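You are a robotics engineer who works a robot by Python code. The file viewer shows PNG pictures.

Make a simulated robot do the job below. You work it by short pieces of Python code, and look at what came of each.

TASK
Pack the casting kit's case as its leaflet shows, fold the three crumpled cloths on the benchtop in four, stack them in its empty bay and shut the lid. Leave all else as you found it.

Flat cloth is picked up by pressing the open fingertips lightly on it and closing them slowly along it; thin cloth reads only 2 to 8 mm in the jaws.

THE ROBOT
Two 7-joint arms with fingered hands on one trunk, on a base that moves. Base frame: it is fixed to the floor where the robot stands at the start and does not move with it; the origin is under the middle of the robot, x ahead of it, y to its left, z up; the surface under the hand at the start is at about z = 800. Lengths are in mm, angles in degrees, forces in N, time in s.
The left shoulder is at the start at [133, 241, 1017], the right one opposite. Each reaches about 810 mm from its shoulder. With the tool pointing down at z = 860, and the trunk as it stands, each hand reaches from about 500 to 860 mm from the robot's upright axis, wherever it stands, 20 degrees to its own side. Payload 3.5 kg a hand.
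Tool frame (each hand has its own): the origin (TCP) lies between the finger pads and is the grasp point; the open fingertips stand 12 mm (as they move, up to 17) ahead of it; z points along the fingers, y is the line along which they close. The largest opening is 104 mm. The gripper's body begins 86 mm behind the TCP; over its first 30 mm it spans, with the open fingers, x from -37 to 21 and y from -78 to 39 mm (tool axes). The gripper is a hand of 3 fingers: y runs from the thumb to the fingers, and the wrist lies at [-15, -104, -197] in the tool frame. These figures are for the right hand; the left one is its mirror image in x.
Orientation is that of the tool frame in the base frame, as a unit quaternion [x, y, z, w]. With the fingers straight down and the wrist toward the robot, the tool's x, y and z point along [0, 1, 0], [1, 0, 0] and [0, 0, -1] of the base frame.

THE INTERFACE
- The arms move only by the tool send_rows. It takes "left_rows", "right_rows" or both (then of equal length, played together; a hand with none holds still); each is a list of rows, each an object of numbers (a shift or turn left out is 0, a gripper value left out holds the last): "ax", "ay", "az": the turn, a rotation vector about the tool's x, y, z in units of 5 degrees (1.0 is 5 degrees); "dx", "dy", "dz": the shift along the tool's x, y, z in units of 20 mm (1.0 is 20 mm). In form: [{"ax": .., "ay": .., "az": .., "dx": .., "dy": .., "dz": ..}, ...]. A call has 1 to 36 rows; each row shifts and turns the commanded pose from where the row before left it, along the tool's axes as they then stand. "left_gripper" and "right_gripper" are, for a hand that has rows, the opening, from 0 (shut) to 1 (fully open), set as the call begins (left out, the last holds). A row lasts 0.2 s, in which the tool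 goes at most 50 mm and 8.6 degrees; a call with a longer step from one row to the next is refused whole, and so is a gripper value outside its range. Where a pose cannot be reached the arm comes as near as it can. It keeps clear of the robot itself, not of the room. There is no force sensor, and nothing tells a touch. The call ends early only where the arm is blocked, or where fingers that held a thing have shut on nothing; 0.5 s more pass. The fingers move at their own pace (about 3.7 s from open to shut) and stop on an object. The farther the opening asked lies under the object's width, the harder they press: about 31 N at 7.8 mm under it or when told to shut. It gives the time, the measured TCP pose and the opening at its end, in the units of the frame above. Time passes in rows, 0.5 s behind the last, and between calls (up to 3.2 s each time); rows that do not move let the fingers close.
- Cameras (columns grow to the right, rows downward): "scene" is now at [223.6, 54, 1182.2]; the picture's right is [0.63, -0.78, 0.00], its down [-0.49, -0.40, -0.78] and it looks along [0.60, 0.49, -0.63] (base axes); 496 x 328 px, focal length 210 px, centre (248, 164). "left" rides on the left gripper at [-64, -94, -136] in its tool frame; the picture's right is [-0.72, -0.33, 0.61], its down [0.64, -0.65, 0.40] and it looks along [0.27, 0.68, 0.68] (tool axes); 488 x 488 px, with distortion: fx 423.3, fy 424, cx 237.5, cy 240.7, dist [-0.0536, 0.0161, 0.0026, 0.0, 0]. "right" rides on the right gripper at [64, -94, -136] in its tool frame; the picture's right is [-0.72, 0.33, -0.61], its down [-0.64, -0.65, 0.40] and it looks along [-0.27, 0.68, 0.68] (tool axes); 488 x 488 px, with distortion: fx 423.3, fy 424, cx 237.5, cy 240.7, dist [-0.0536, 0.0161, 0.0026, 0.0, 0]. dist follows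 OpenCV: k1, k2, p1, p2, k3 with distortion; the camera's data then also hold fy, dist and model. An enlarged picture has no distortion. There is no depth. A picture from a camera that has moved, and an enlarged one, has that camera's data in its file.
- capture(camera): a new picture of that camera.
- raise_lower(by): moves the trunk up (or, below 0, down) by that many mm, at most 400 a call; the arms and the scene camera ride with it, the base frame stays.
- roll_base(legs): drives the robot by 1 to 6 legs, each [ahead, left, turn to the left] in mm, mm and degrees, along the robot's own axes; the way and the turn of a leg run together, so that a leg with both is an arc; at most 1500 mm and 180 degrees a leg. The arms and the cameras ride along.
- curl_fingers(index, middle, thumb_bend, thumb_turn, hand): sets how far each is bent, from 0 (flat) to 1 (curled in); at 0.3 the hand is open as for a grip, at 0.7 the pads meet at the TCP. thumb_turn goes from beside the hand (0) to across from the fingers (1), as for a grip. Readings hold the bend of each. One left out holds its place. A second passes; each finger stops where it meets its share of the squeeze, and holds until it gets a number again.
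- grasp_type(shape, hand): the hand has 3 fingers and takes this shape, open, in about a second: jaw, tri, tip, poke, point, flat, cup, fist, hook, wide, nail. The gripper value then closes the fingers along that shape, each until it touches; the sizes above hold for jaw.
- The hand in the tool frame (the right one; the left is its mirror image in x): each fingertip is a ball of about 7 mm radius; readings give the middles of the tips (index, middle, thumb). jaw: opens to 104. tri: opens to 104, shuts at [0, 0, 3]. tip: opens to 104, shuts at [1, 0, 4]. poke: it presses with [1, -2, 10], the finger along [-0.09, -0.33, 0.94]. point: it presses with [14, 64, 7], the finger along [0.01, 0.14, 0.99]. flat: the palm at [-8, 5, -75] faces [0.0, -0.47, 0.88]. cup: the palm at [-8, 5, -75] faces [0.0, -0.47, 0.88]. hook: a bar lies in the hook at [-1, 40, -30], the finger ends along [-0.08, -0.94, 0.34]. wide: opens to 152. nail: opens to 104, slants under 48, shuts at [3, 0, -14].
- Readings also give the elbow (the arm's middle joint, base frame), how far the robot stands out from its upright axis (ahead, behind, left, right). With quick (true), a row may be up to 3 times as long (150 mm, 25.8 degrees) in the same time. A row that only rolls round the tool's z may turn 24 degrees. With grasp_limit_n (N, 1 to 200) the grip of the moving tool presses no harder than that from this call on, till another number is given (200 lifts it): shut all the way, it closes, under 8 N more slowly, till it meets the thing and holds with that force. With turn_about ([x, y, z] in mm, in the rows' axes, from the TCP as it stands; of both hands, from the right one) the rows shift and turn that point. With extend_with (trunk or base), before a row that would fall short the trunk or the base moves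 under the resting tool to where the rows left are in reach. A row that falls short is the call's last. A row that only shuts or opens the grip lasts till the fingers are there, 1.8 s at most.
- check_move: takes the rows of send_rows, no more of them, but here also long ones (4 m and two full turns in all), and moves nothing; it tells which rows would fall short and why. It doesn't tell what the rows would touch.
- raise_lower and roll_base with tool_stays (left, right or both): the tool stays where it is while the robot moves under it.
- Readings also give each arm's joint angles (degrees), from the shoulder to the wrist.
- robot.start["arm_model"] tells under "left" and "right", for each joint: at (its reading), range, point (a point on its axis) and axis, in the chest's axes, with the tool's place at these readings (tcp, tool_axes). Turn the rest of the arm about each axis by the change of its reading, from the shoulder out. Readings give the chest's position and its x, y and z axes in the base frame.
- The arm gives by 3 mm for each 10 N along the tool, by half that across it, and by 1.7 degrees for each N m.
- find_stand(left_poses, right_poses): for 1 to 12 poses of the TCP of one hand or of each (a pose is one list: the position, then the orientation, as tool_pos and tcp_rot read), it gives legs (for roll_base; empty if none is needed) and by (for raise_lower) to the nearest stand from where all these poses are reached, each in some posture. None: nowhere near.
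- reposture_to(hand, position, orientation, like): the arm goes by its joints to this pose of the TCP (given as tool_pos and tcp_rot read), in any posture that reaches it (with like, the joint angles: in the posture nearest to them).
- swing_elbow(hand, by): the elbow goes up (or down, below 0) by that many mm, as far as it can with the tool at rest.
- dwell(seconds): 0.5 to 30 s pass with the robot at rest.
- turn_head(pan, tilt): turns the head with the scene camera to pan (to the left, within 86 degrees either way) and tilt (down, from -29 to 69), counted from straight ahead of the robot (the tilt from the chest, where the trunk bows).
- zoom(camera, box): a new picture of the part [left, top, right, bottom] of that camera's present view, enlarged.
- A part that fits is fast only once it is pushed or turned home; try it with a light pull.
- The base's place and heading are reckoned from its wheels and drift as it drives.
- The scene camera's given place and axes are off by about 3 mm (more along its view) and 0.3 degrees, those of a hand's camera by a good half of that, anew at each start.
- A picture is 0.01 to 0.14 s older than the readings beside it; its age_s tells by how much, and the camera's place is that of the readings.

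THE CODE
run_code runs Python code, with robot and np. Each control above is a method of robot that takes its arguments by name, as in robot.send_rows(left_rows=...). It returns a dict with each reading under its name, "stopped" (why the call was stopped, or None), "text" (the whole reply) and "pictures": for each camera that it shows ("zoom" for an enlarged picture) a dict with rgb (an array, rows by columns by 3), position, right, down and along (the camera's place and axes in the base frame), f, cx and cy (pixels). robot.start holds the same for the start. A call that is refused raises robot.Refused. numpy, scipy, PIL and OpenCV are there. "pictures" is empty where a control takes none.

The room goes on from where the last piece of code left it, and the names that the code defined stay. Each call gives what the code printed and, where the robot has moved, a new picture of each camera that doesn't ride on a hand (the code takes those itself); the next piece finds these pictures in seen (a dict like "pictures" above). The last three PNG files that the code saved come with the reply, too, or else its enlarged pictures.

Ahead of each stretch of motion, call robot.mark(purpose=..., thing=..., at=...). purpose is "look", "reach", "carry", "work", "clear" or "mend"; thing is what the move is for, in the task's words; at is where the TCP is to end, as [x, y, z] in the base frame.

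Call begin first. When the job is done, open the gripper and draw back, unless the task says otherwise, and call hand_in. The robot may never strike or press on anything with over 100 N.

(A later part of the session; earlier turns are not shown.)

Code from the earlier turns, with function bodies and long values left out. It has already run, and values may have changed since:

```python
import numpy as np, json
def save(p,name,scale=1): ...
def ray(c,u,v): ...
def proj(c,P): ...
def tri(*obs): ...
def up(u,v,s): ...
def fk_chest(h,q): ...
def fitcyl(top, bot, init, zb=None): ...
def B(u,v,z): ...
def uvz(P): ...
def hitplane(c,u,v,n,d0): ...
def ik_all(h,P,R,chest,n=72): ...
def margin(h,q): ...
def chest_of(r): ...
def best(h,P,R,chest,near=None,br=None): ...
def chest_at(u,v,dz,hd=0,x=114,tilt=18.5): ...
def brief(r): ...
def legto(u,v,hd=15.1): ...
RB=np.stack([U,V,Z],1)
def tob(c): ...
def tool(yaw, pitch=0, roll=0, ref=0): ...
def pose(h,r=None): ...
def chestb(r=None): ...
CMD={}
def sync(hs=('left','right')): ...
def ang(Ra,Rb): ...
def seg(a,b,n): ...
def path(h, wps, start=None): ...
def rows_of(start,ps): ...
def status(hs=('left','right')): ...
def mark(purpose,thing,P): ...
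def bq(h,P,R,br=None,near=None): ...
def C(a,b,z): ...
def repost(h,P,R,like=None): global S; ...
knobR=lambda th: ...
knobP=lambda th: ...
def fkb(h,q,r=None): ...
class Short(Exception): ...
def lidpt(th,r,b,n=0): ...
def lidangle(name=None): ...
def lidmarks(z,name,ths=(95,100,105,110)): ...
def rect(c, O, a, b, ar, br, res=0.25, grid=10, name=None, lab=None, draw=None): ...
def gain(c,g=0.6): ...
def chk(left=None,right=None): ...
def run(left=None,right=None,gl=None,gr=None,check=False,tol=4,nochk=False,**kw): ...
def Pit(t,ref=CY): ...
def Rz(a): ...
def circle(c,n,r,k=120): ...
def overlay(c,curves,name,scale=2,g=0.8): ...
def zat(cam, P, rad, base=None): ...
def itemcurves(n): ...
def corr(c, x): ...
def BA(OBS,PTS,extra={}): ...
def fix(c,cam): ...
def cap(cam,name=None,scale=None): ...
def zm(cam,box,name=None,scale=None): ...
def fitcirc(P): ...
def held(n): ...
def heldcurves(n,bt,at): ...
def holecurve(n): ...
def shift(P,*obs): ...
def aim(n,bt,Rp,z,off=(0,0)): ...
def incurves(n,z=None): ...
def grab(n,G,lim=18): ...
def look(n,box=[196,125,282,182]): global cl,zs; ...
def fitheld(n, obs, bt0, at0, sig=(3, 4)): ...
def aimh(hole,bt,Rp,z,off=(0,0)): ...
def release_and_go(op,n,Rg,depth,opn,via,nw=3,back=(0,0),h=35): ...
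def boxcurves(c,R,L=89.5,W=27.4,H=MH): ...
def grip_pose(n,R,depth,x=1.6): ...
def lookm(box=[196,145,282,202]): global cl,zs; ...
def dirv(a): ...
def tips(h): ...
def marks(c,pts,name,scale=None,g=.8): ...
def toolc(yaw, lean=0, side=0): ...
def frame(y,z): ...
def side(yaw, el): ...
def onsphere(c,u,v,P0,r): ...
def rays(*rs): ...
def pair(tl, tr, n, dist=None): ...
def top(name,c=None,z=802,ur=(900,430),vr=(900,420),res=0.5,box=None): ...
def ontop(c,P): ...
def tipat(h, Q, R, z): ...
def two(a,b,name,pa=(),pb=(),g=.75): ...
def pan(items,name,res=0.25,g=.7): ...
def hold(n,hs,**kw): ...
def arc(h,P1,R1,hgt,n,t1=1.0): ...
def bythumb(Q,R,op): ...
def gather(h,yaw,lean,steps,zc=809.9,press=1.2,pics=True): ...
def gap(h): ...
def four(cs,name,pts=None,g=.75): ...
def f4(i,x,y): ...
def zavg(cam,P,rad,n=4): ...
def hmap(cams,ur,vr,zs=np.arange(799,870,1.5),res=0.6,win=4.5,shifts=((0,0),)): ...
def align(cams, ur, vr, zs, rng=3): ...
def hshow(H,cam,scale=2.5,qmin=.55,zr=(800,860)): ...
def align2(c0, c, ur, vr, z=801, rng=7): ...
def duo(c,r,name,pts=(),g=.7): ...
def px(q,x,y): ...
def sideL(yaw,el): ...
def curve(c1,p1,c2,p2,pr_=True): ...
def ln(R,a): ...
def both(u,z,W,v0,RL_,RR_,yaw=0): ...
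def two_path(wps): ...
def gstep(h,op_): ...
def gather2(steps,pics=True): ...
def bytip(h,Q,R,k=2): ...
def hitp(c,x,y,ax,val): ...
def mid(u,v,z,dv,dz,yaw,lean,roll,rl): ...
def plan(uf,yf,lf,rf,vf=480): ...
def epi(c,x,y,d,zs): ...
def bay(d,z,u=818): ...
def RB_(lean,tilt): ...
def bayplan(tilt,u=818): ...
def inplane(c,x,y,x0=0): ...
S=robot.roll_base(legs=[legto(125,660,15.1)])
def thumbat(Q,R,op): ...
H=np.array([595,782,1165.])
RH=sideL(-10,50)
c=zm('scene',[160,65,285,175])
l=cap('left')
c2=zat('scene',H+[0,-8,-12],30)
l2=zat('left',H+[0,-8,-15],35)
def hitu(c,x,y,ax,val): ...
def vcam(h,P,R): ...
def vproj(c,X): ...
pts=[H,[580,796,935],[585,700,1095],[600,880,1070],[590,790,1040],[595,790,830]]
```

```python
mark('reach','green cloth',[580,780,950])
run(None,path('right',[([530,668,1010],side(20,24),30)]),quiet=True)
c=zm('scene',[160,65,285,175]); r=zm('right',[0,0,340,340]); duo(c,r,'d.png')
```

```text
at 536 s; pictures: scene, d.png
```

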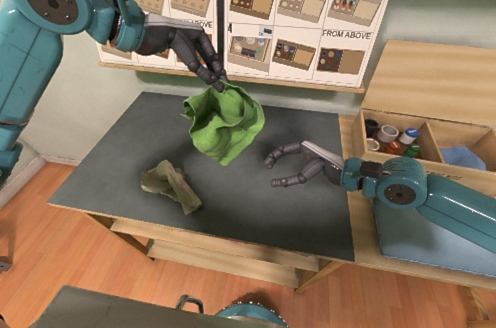

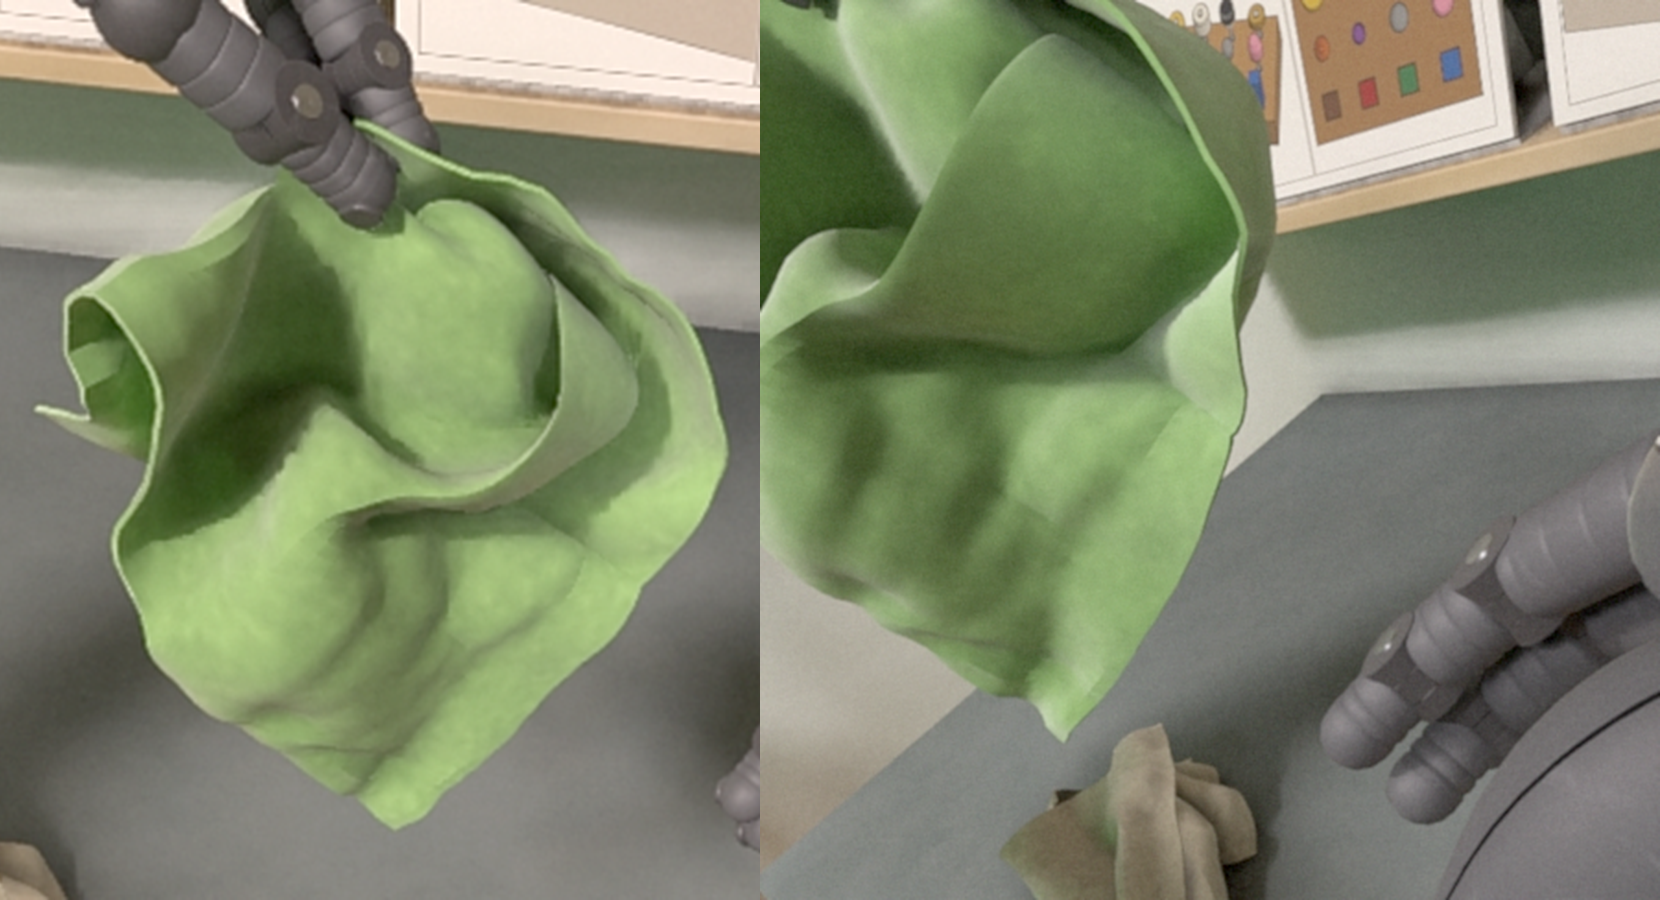

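```python
T,e=tri(px(c,395,828),px(r,1064,741)); print(T.round(1),e)
E=curve(c,[(620,275),(680,315),(715,390),(726,460),(705,515),(640,590),(610,635),(520,720),(440,800),(395,828)],r,[(1085,0),(1130,35),(1180,110),(1205,160),(1240,215),(1238,260),(1236,330),(1246,390),(1232,435),(1220,485),(1190,560),(1150,630),(1110,690),(1064,741)])
E=np.vstack([[590,741.5,1160],E]); print(np.linalg.norm(np.diff(E,axis=0),axis=1).sum()+np.linalg.norm(E[0]-H)+15)
E2=curve(c,[(360,795),(300,760),(240,722),(190,695),(152,655)],r,[(1064,741),(1035,705),(985,692),(940,660),(890,628),(850,600),(800,585),(760,545)])
```

```text
[ 531.4  776.  1001.9] [1.0, 1.0]
(620, 275) [ 604.   728.  1129.6] 1.2 [1085.    0.]
(680, 315) [ 592.6  712.  1128.8] 0.9 [1085.    0.]
(715, 390) [ 591.2  702.2 1110.8] 0.0 [1172.   98.]
(726, 460) [ 589.8  698.3 1091.2] 0.0 [1240.  215.]
(705, 515) [ 583.1  702.  1078.5] 0.0 [1237.  307.]
(640, 590) [ 577.7  717.1 1055.1] 0.1 [1231.  441.]
(610, 635) [ 570.3  723.7 1044.8] 0.0 [1212.  506.]
(520, 720) [ 555.1  745.4 1024. ] 0.0 [1154.  623.]
(440, 800) [ 535.9  764.  1009.4] 0.0 [1084.  718.]
(395, 828) [ 531.4  776.  1001.9] 1.0 [1064.  741.]
288.9753569022847
(360, 795) [ 534.7  785.9 1008.5] 0.0 [1038.  709.]
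(300, 760) [ 526.5  797.2 1030.8] 0.0 [934. 656.]
(240, 722) [ 523.4  809.6 1046.8] 0.0 [860. 607.]
(190, 695) [ 517.9  817.9 1061.4] 0.0 [785. 570.]
(152, 655) [ 520.4  827.1 1068.3] 2.0 [760. 545.]
at 536 s; pictures: none, as the robot has not moved
```

```python
def unit(v): v=np.asarray(v,float); return v/np.linalg.norm(v)
Bc=T; e1=unit(E[8]-Bc); e2=unit(E2[1]-Bc); n=unit(np.cross(e1,e2)); print(e1.round(2),e2.round(2),n.round(2))
Pc=Bc+18*e1+18*e2; print(Pc.round(1))
def zin(a): # a degrees from e2 towards e1
    f=unit(e1-e2*(e1@e2)); return e2*np.cos(np.radians(a))+f*np.sin(np.radians(a))
for a in (20,0,-15,-30):
    Rc=frame(-n,zin(a)); 
    pr=path('right',[(Pc-Rc[:,2]*55,Rc,35),(Pc,Rc,14)])
    print(a,Rc[:,2].round(2),(Pc+Rc@[-15,-104,-197]).round(0),(Pc+Rc@[64,-94,-136]).round(0),chk(None,pr)[1][:200])
```

```text
[ 0.53 -0.69  0.5 ] [-0.14  0.59  0.8 ] [-0.84 -0.49  0.22]
[ 538.5  774.2 1025.2]
20 [0.05 0.33 0.94] [433. 670. 858.] [487. 631. 934.] 16 rows: every row is in reach
0 [-0.14  0.59  0.8 ] [470. 617. 882.] [511. 607. 973.] 14 rows: every row is in reach
-15 [-0.27  0.73  0.63] [497. 586. 913.] [ 526.  598. 1008.] 12 rows: every row is in reach
-30 [-0.38  0.83  0.41] [520. 564. 953.] [ 535.  598. 1046.] 11 rows: every row is in reach
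at 536 s; pictures: scene
```

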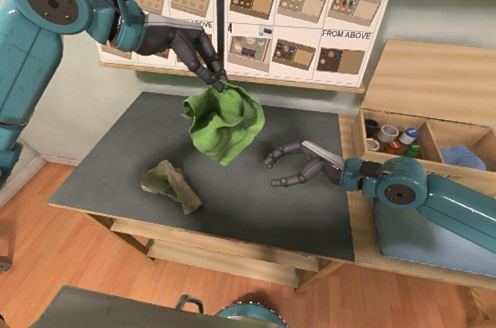

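```python
Rc=frame(-n,zin(-5)); H=H+[0,0,55]; Pc=Pc+[0,0,55]
pre=Pc-unit(e1+e2*2)*58
pr=path('right',[([535,715,1020],side(25,-15),30),(pre,Rc,30)])
pl=path('left',[(H,RH,12,6)])
print(len(pr),chk(pl,pr)[1][:200], (pre+Rc@[-15,-104,-197]).round(0))
mark('reach','green cloth',Pc)
run(pl,pr,gr=36,quiet=True); print((RB.T@np.array(S['right_elbow'])).round(0)); status()
c=zat('scene',Pc,75); r=zat('right',Pc,70); duo(c,r,'d.png',pts=[Pc,Bc+[0,0,55]])
```

```text
10 10 rows: every row is in reach [472. 593. 890.]
[253. 423. 926.]
left at [ 594.8  781.2 1220.1] err [-0.2 -0.8  0.1] 0.3 open 0.0 q [76, 44, -32, 115, 83, -84, 64]
right at [ 531.7  761.3 1023.4] err [ 0.   0.1 -0.7] 0.2 open 34.1 q [15, 3, -39, 84, 148, -39, 1]
at 539 s; pictures: scene, d.png
```

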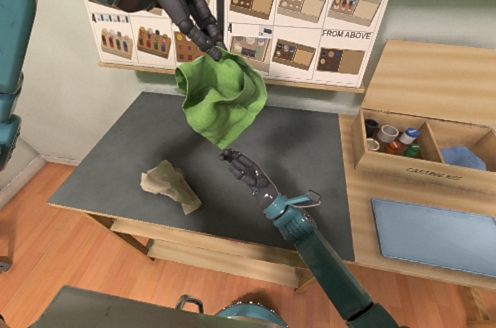

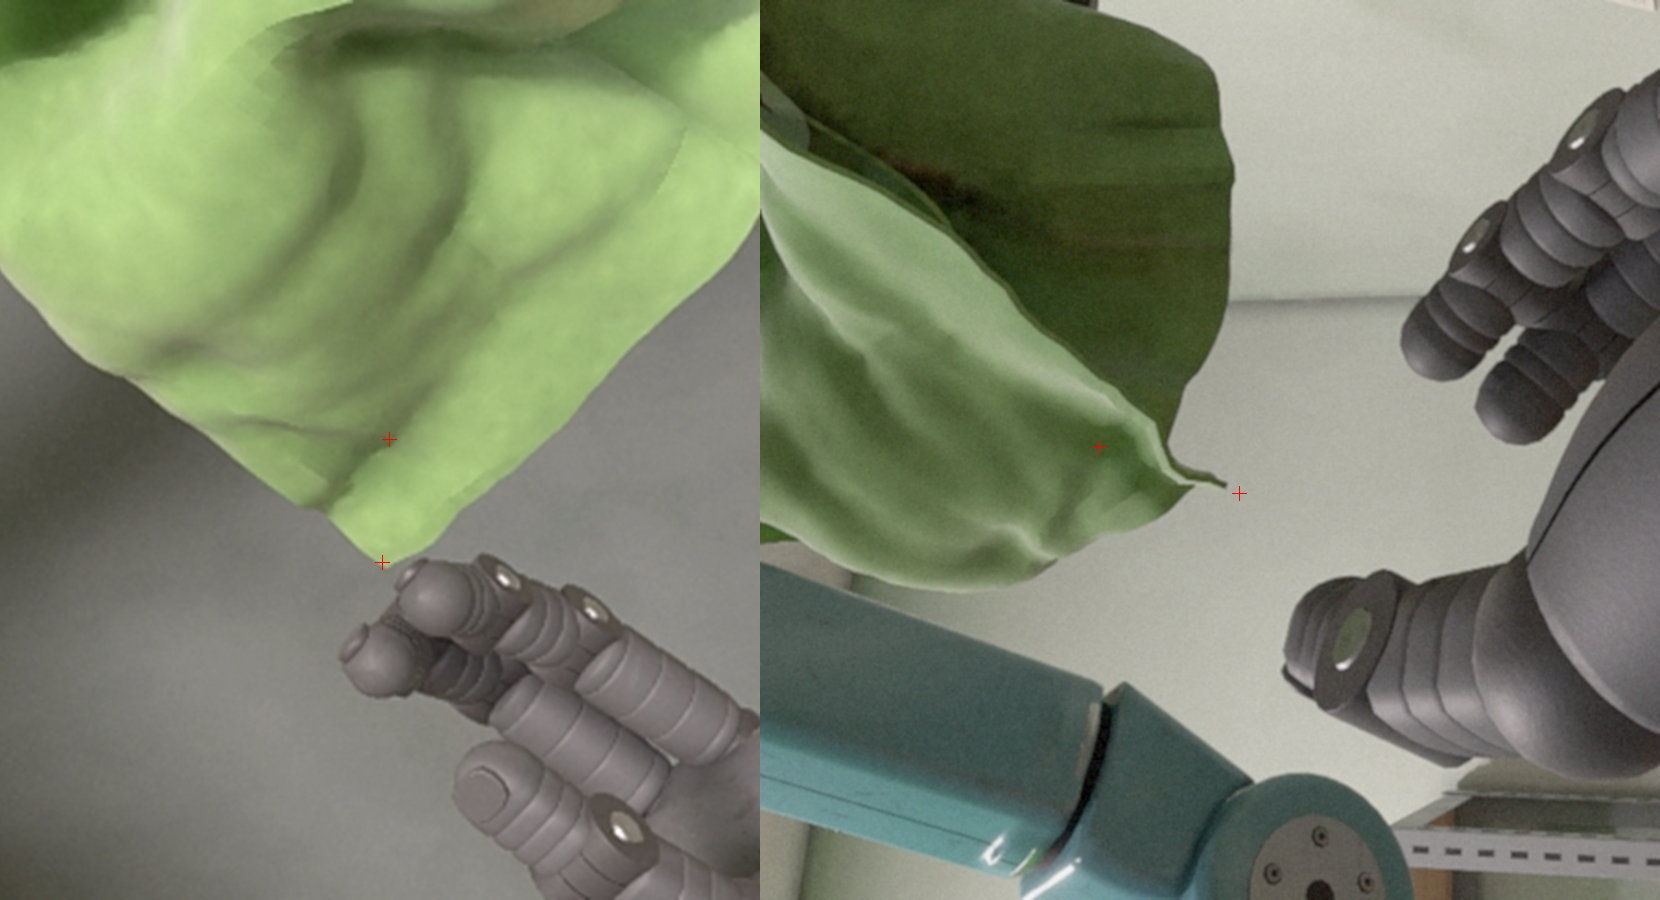

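```python
Pc2=Pc+unit(e1+e2)*1
run(None,path('right',[(Pc2,Rc,15)]),quiet=True)
r1=zat('right',Pc2,55); c1=zat('scene',Pc2,55)
run(None,[CMD['right']]*7,gr=0,quiet=True,nochk=True,grasp_limit_n=20); print(gap('right'))
r2=zat('right',Pc2,55); c2=zat('scene',Pc2,55); duo(c1,r1,'d1.png'); duo(c2,r2,'d2.png')
```

```text
[11.7 12.6]
at 543 s; pictures: scene, d1.png, d2.png
```

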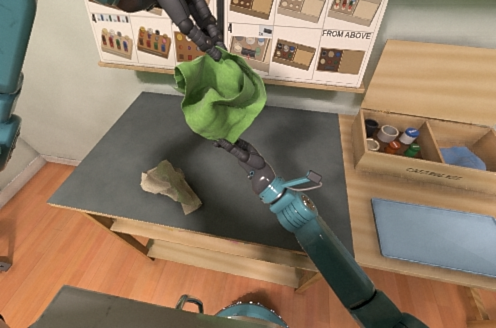

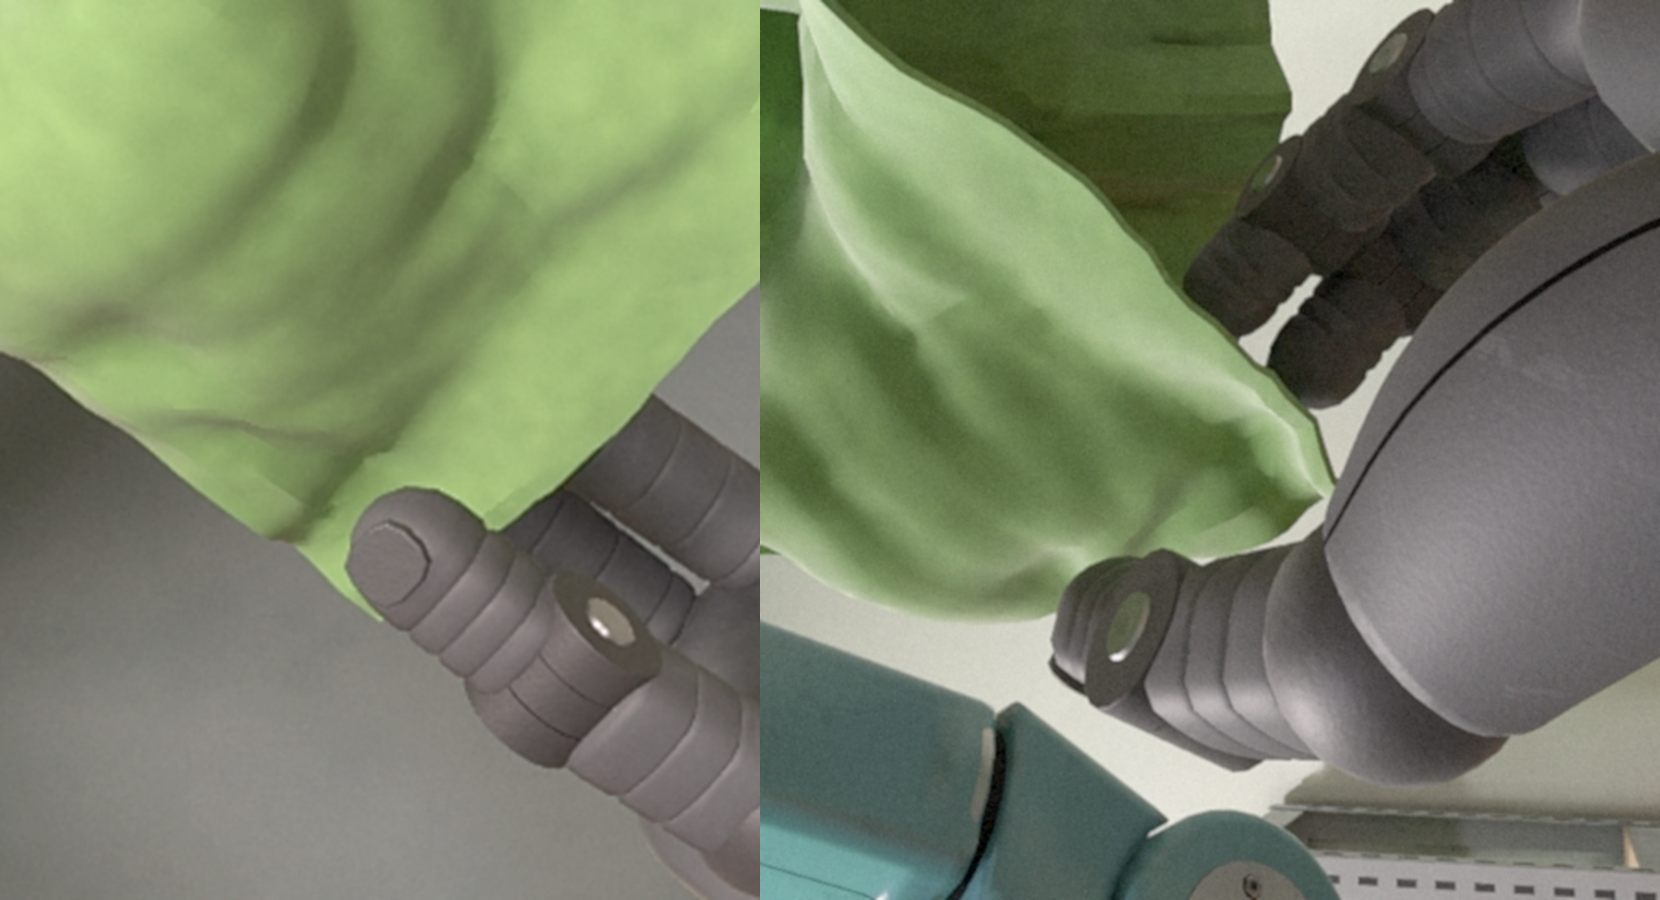

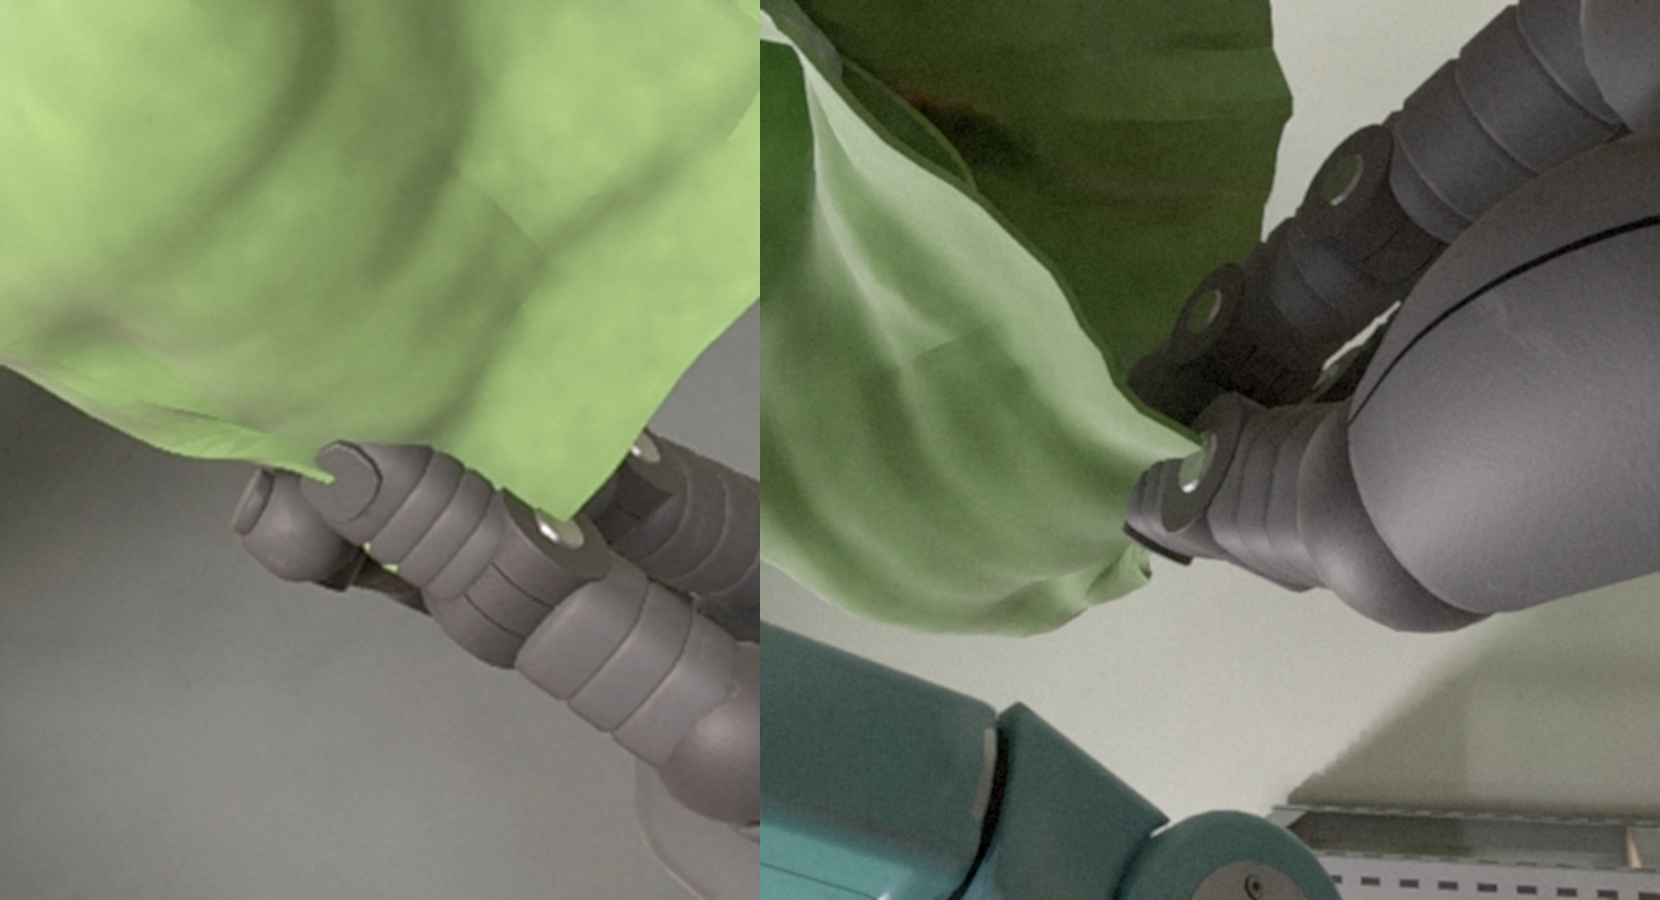

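```python
RL0=ln(sideL(-5,55),10); RR0=toolc(8,15)
Rmid=side(22,15)
pr=path('right',[([560,700,1095],Rmid,25),([595,612,1150],ln(side(12,60),8),25)])
n_=len(pr); pl=path('left',[([600,790,1185],RL0,40,n_)])
print(n_,chk(pl,pr)[1][:200],[int(np.linalg.norm(a[0]-b[0])) for a,b in zip(pl,pr)])
mark('work','green cloth',pr[-1][0])
run(pl,pr,quiet=True,tol=8); status(); print(gap('left'),gap('right'))
c=zm('scene',[160,50,330,200]); save(gain(c,.75),'s.png',3)
```

```text
14 14 rows: every row is in reach [146, 142, 140, 138, 138, 138, 139, 141, 141, 145, 151, 159, 169, 181]
left at [ 600.   788.7 1185. ] err [-0.  -1.3  0. ] 0.1 open 0.0 q [70, 48, -34, 129, 64, -81, 76]
right at [ 594.8  612.3 1150.2] err [-0.2  0.3  0.2] 0.2 open 0.0 q [88, 43, -63, 125, 62, -71, 82]
[13.5 15.3] [10.2 11.6]
at 547 s; pictures: scene, s.png
```

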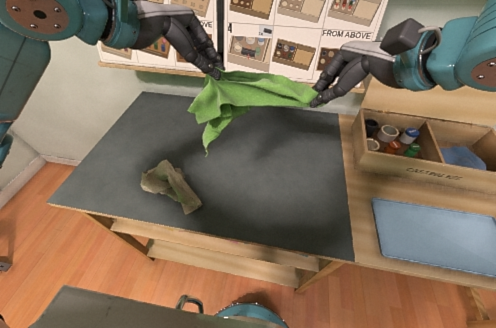

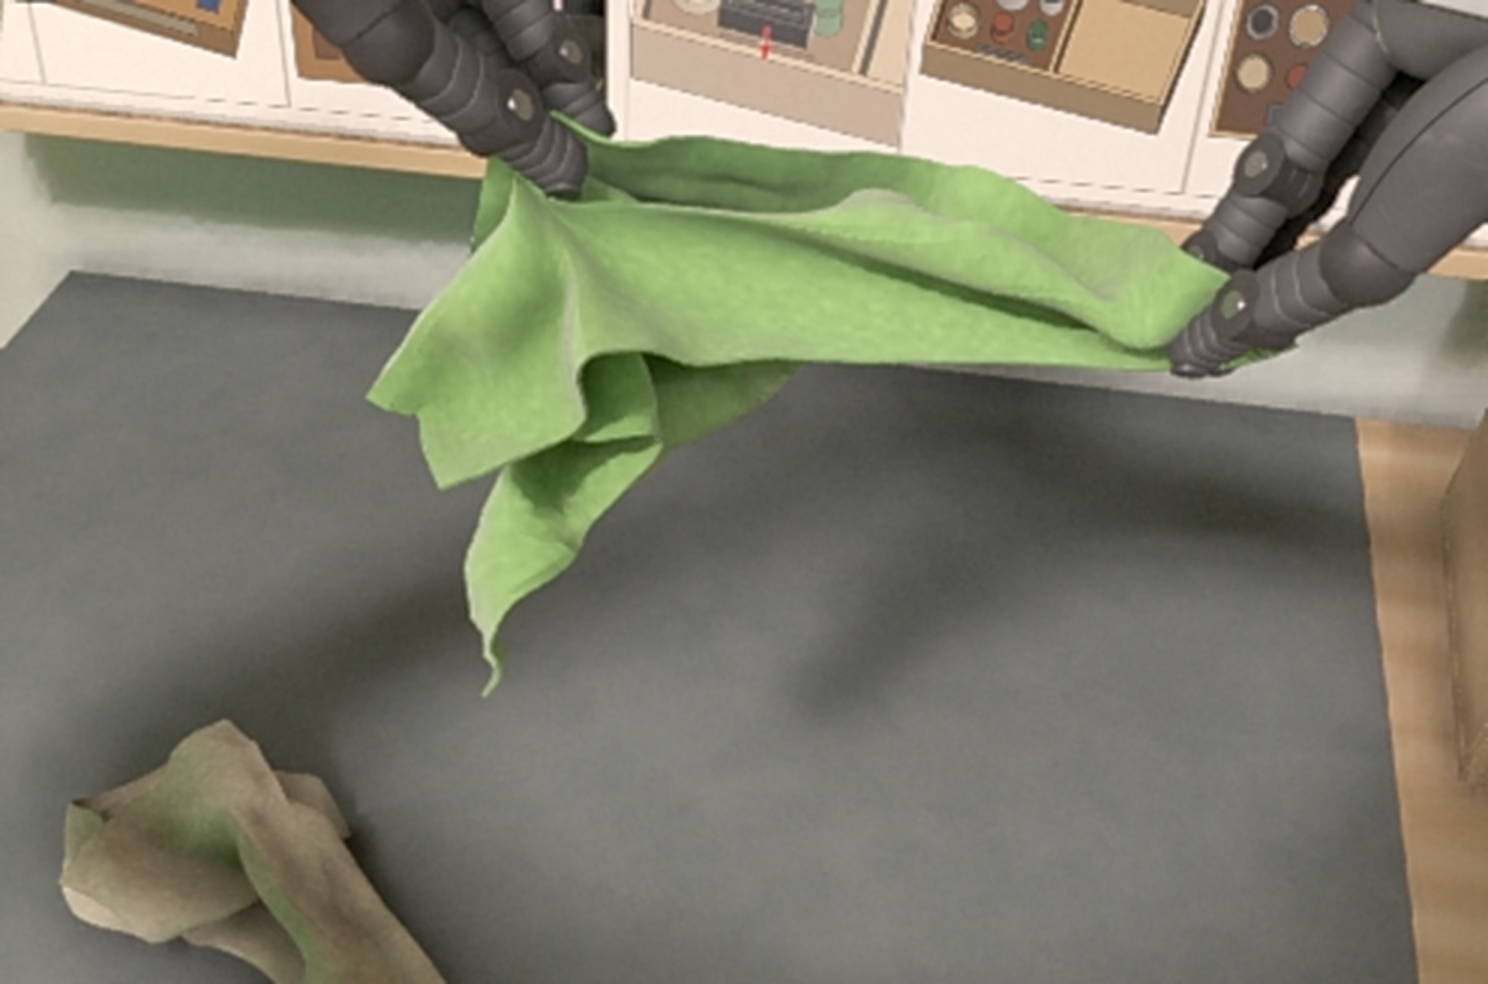

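```python
print([k for k in S.keys()]); print({k:S[k] for k in S if 'bend' in k or 'finger' in k})
c2=zat('scene',pose('left')[0]+[0,5,-10],35); l2=zat('left',pose('left')[0]+[0,0,-10],45); duo(c2,l2,'d2.png')
```

```text
['stopped', 'text', 'clock', 'left_tool_pos', 'left_tcp_rot', 'left_opening', 'left_shape', 'left_bend', 'left_fingertips', 'left_joint angles', 'left_elbow', 'right_tool_pos', 'right_tcp_rot', 'right_opening', 'right_shape', 'right_bend', 'right_fingertips', 'right_joint angles', 'right_elbow', "left joints allow a turn about the tool's z of", "right joints allow a turn about the tool's z of", 'trunk travel left (down, up)', 'robot x, y, heading', 'stands out', 'chest position', 'chest axes', 'head pan, tilt', 'pictures']
{'left_bend': [0.7, 0.72, 0.7, 1.0], 'left_fingertips': [[-6.5, 4.0, 4.1], [12.4, -0.6, 2.8], [-0.8, -8.2, 4.6]], 'right_bend': [0.69, 0.72, 0.7, 1.0], 'right_fingertips': [[7.0, 3.1, 4.2], [-9.0, -0.2, 4.3], [1.3, -5.2, 2.5]]}
at 551 s; pictures: d2.png
```

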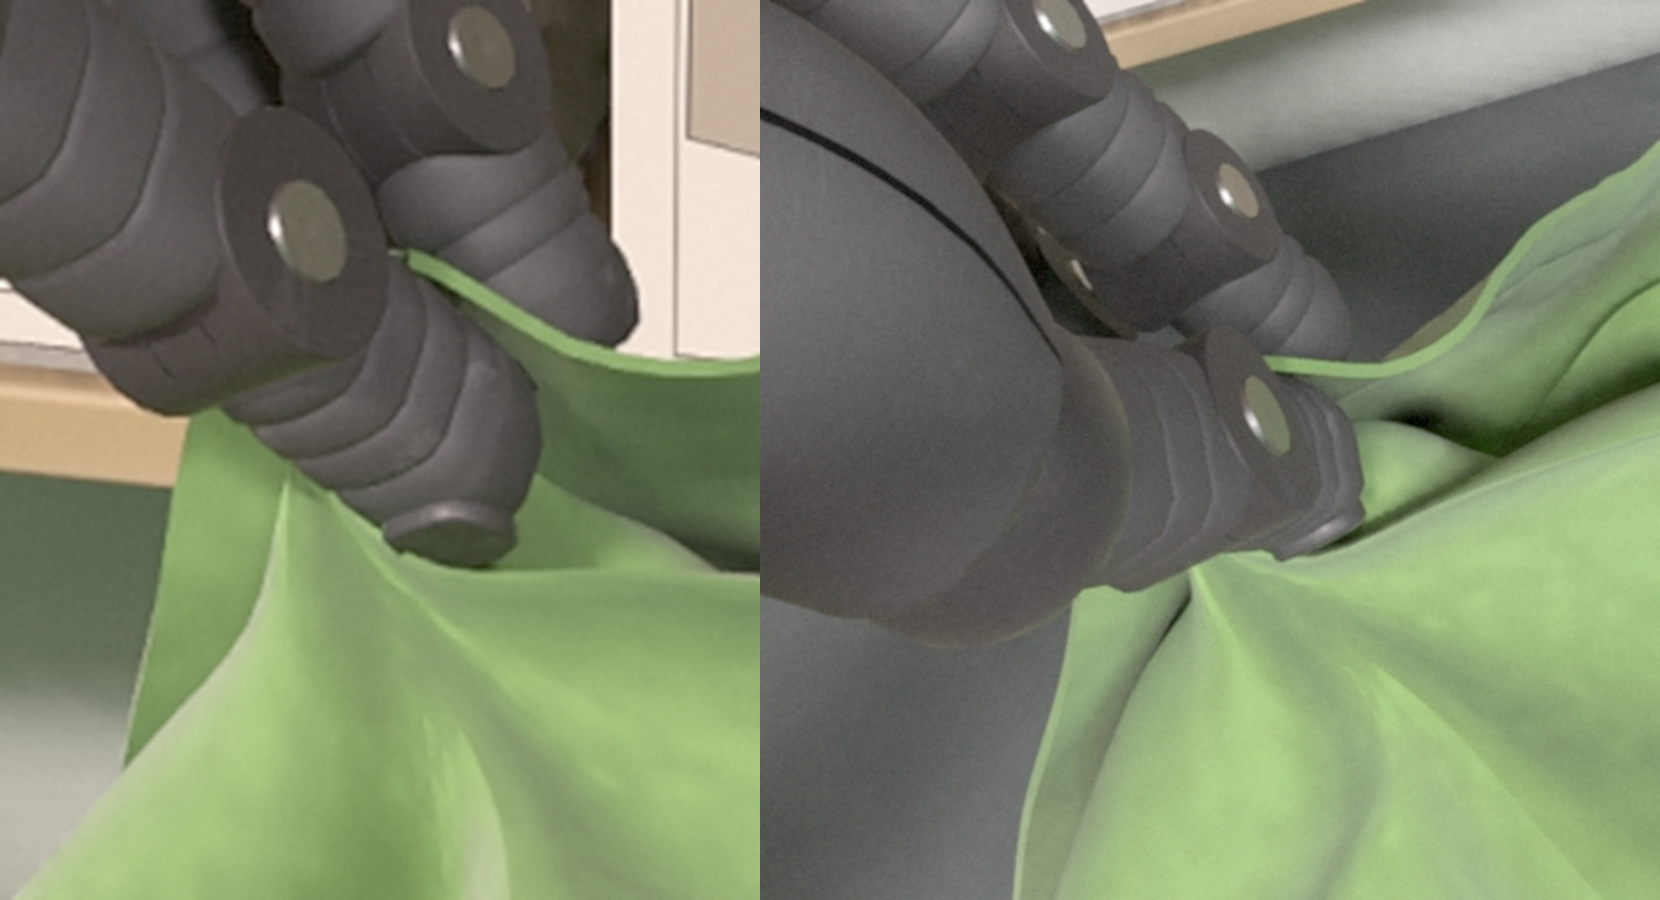

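```python
mark('mend','green cloth',CMD['left'][0])
S=robot.curl_fingers(middle=0.58,hand='left'); print(S['stopped'],S['left_bend'],S['left_fingertips'])
c=zm('scene',[160,50,340,230]); save(gain(c,.75),'s.png',3)
```

```text
None [0.72, 0.58, 0.7, 1.0] [[-5.7, -2.6, 2.0], [11.1, 23.6, 4.0], [7.4, 7.0, -2.3]]
at 553 s; pictures: scene, s.png
```

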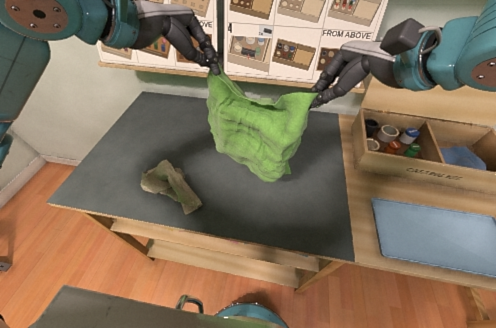

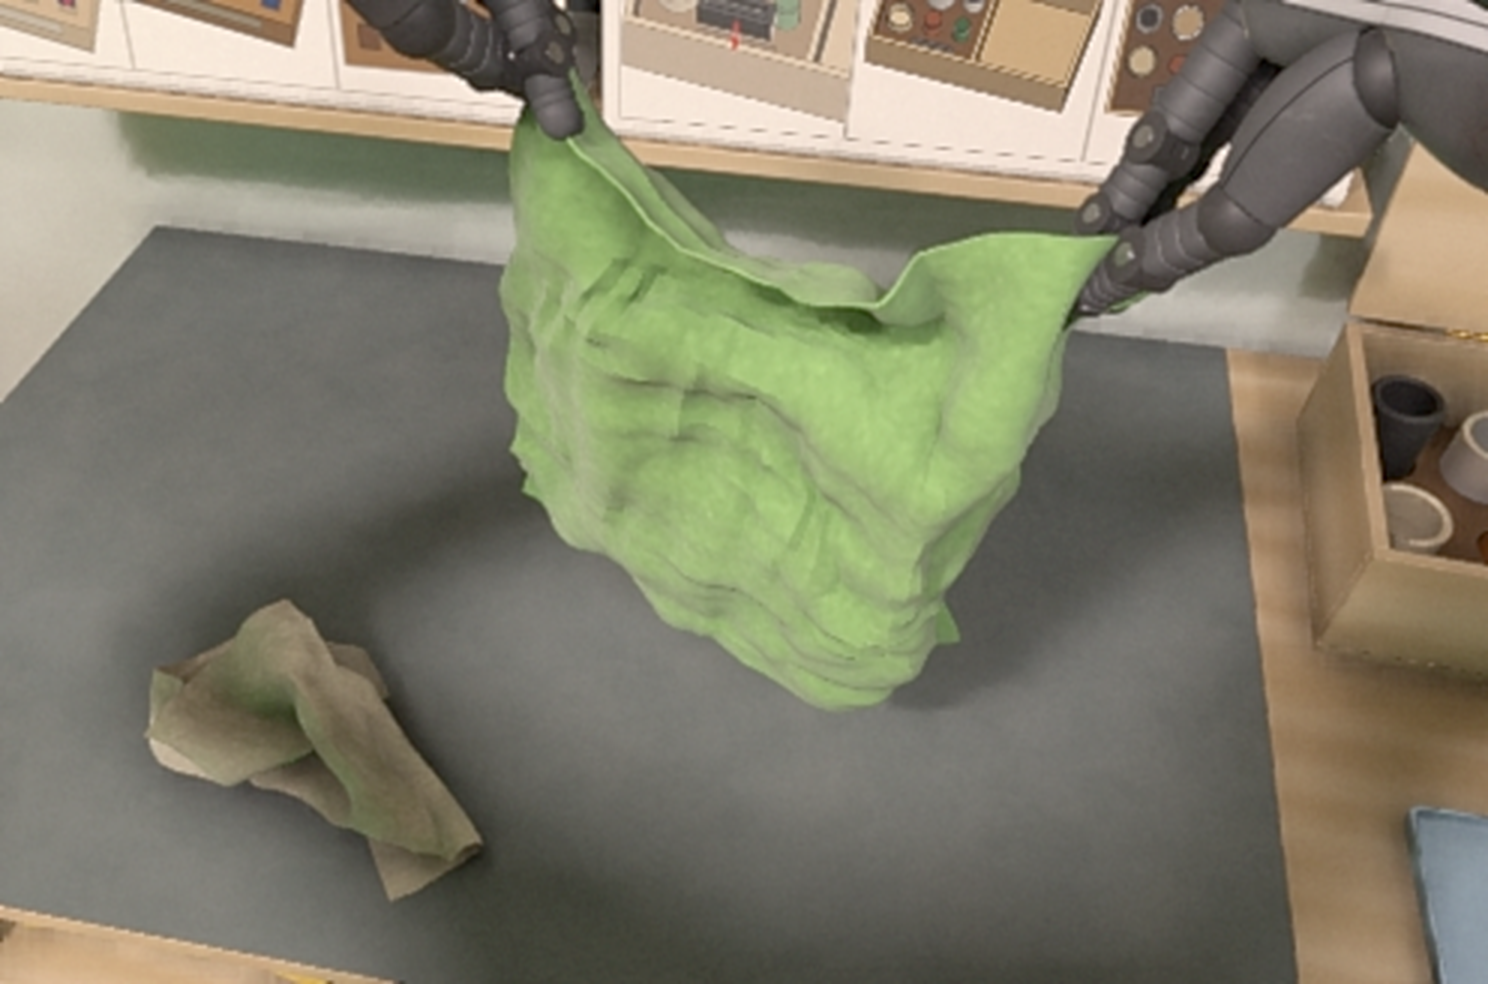

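```python
c2=zat('scene',pose('left')[0]+[0,0,-8],35); l2=zat('left',pose('left')[0]+[0,0,-5],40); duo(c2,l2,'d2.png')
c3=zat('scene',pose('right')[0]+[0,0,-8],35); r3=zat('right',pose('right')[0]+[0,0,-5],45); duo(c3,r3,'d3.png')
```

```text
at 555 s; pictures: d2.png, d3.png
```

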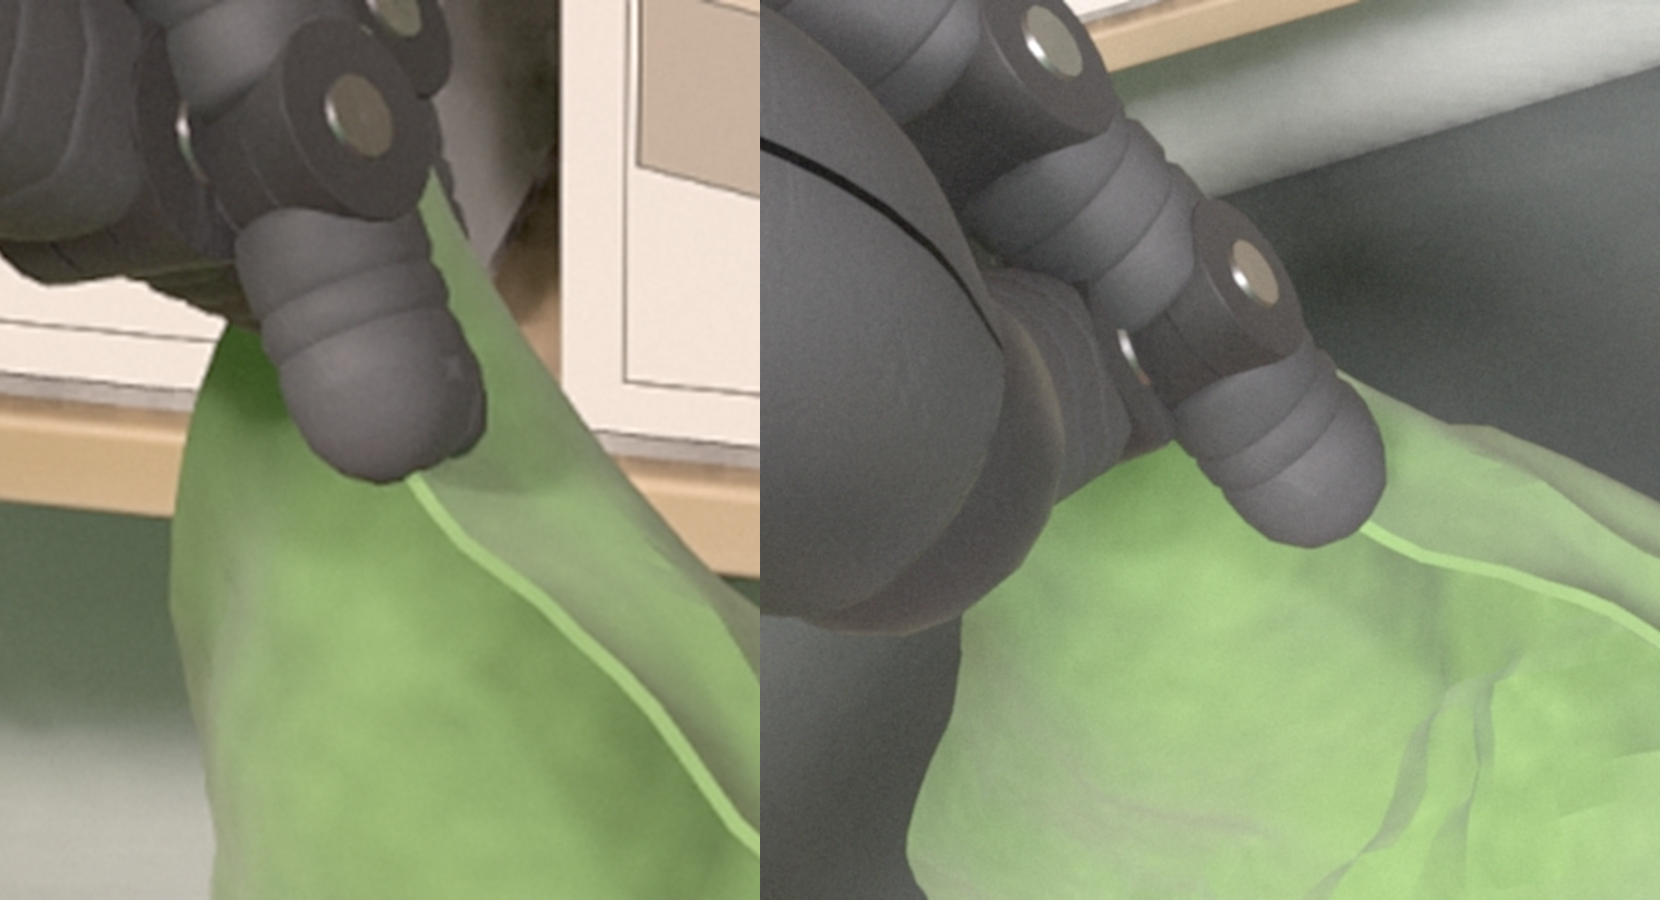

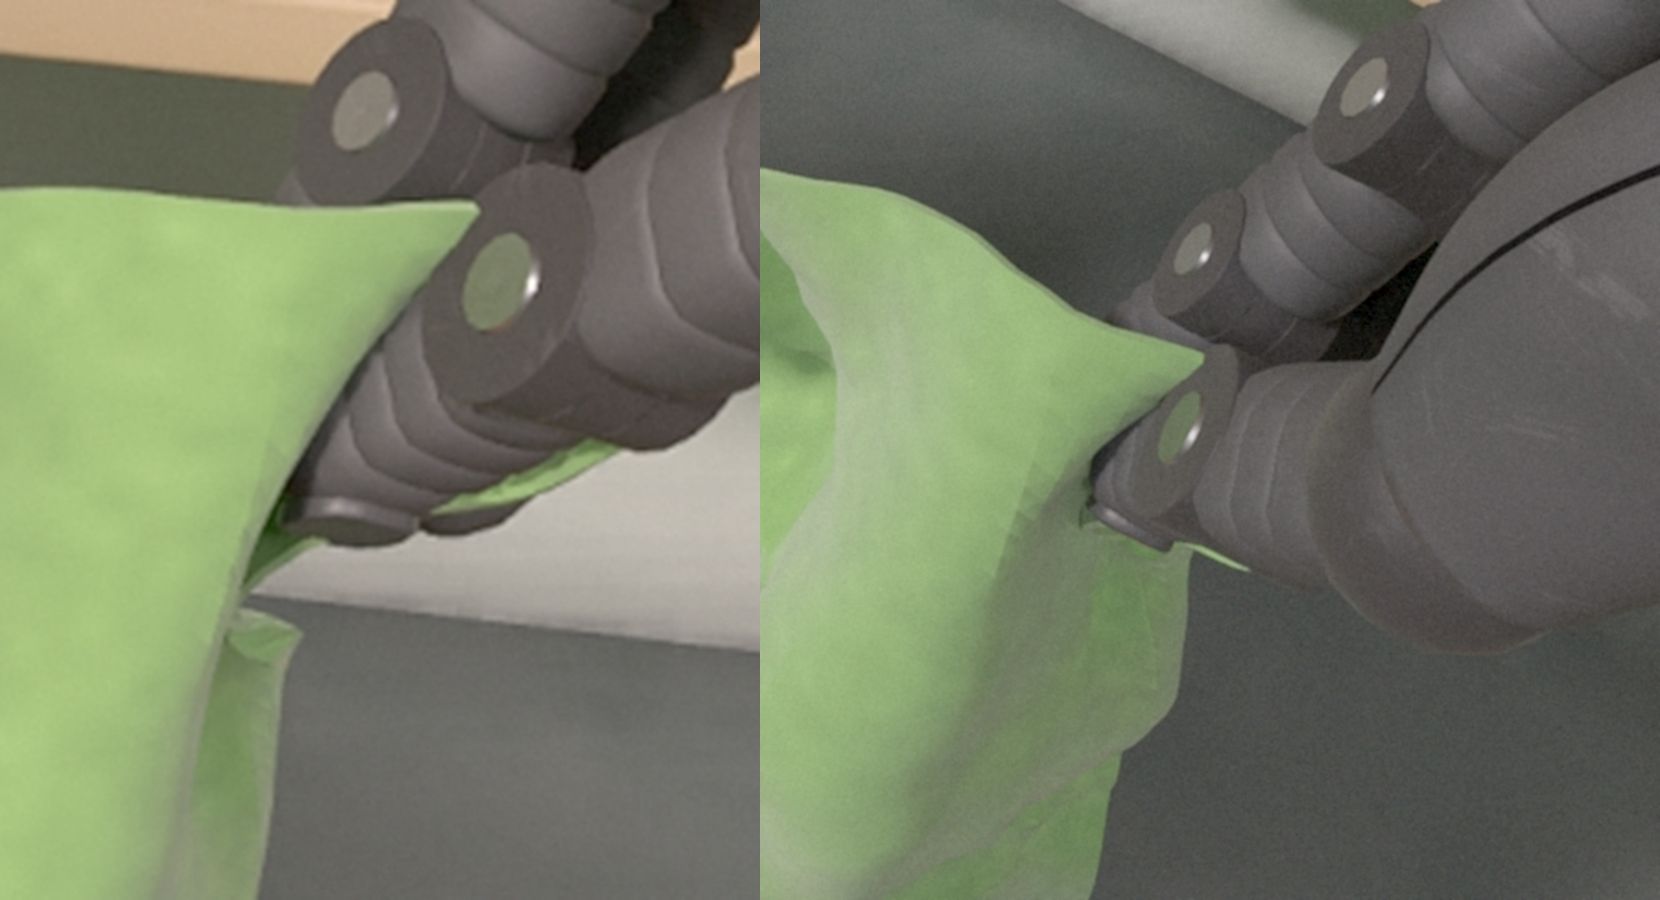

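```python
S=robot.curl_fingers(middle=0.72,hand='left'); print(S['stopped'],S['left_bend'],S['left_fingertips'])
mark('work','green cloth',[700,560,1130])
tl,tr=both(660,1140,218,678,ln(sideL(-5,55),12),ln(side(9,75),14))
pl,pr=two_path([((tl,tr),6)]); print(chk(pl,pr)[1][:200])
run(pl,pr,quiet=True,tol=8); status(); print(gap('left'),gap('right'),S['left_fingertips'])
c=zm('scene',[170,60,340,210]); save(gain(c,.75),'s.png',3)
l=cap('left'); r=cap('right'); two(l,r,'lr.png')
```

```text
None [0.74, 0.59, 0.73, 1.0] [[-4.9, -9.1, -1.1], [11.1, 21.4, 5.8], [6.6, 12.1, -4.0]]
6 rows: every row is in reach
left at [ 659.   786.1 1139.7] err [-1.  -0.9 -0.3] 0.3 open 8.6 q [64, 45, -39, 119, 56, -72, 68]
right at [ 660.4  568.9 1139.9] err [ 0.4 -0.1 -0.1] 0.3 open 0.0 q [91, 42, -68, 117, 53, -76, 72]
[24.3 14. ] [10.2 11.6] [[-4.9, -9.1, -1.1], [11.7, 19.6, 6.6], [6.6, 12.1, -4.0]]
at 560 s; pictures: scene, s.png, lr.png
```

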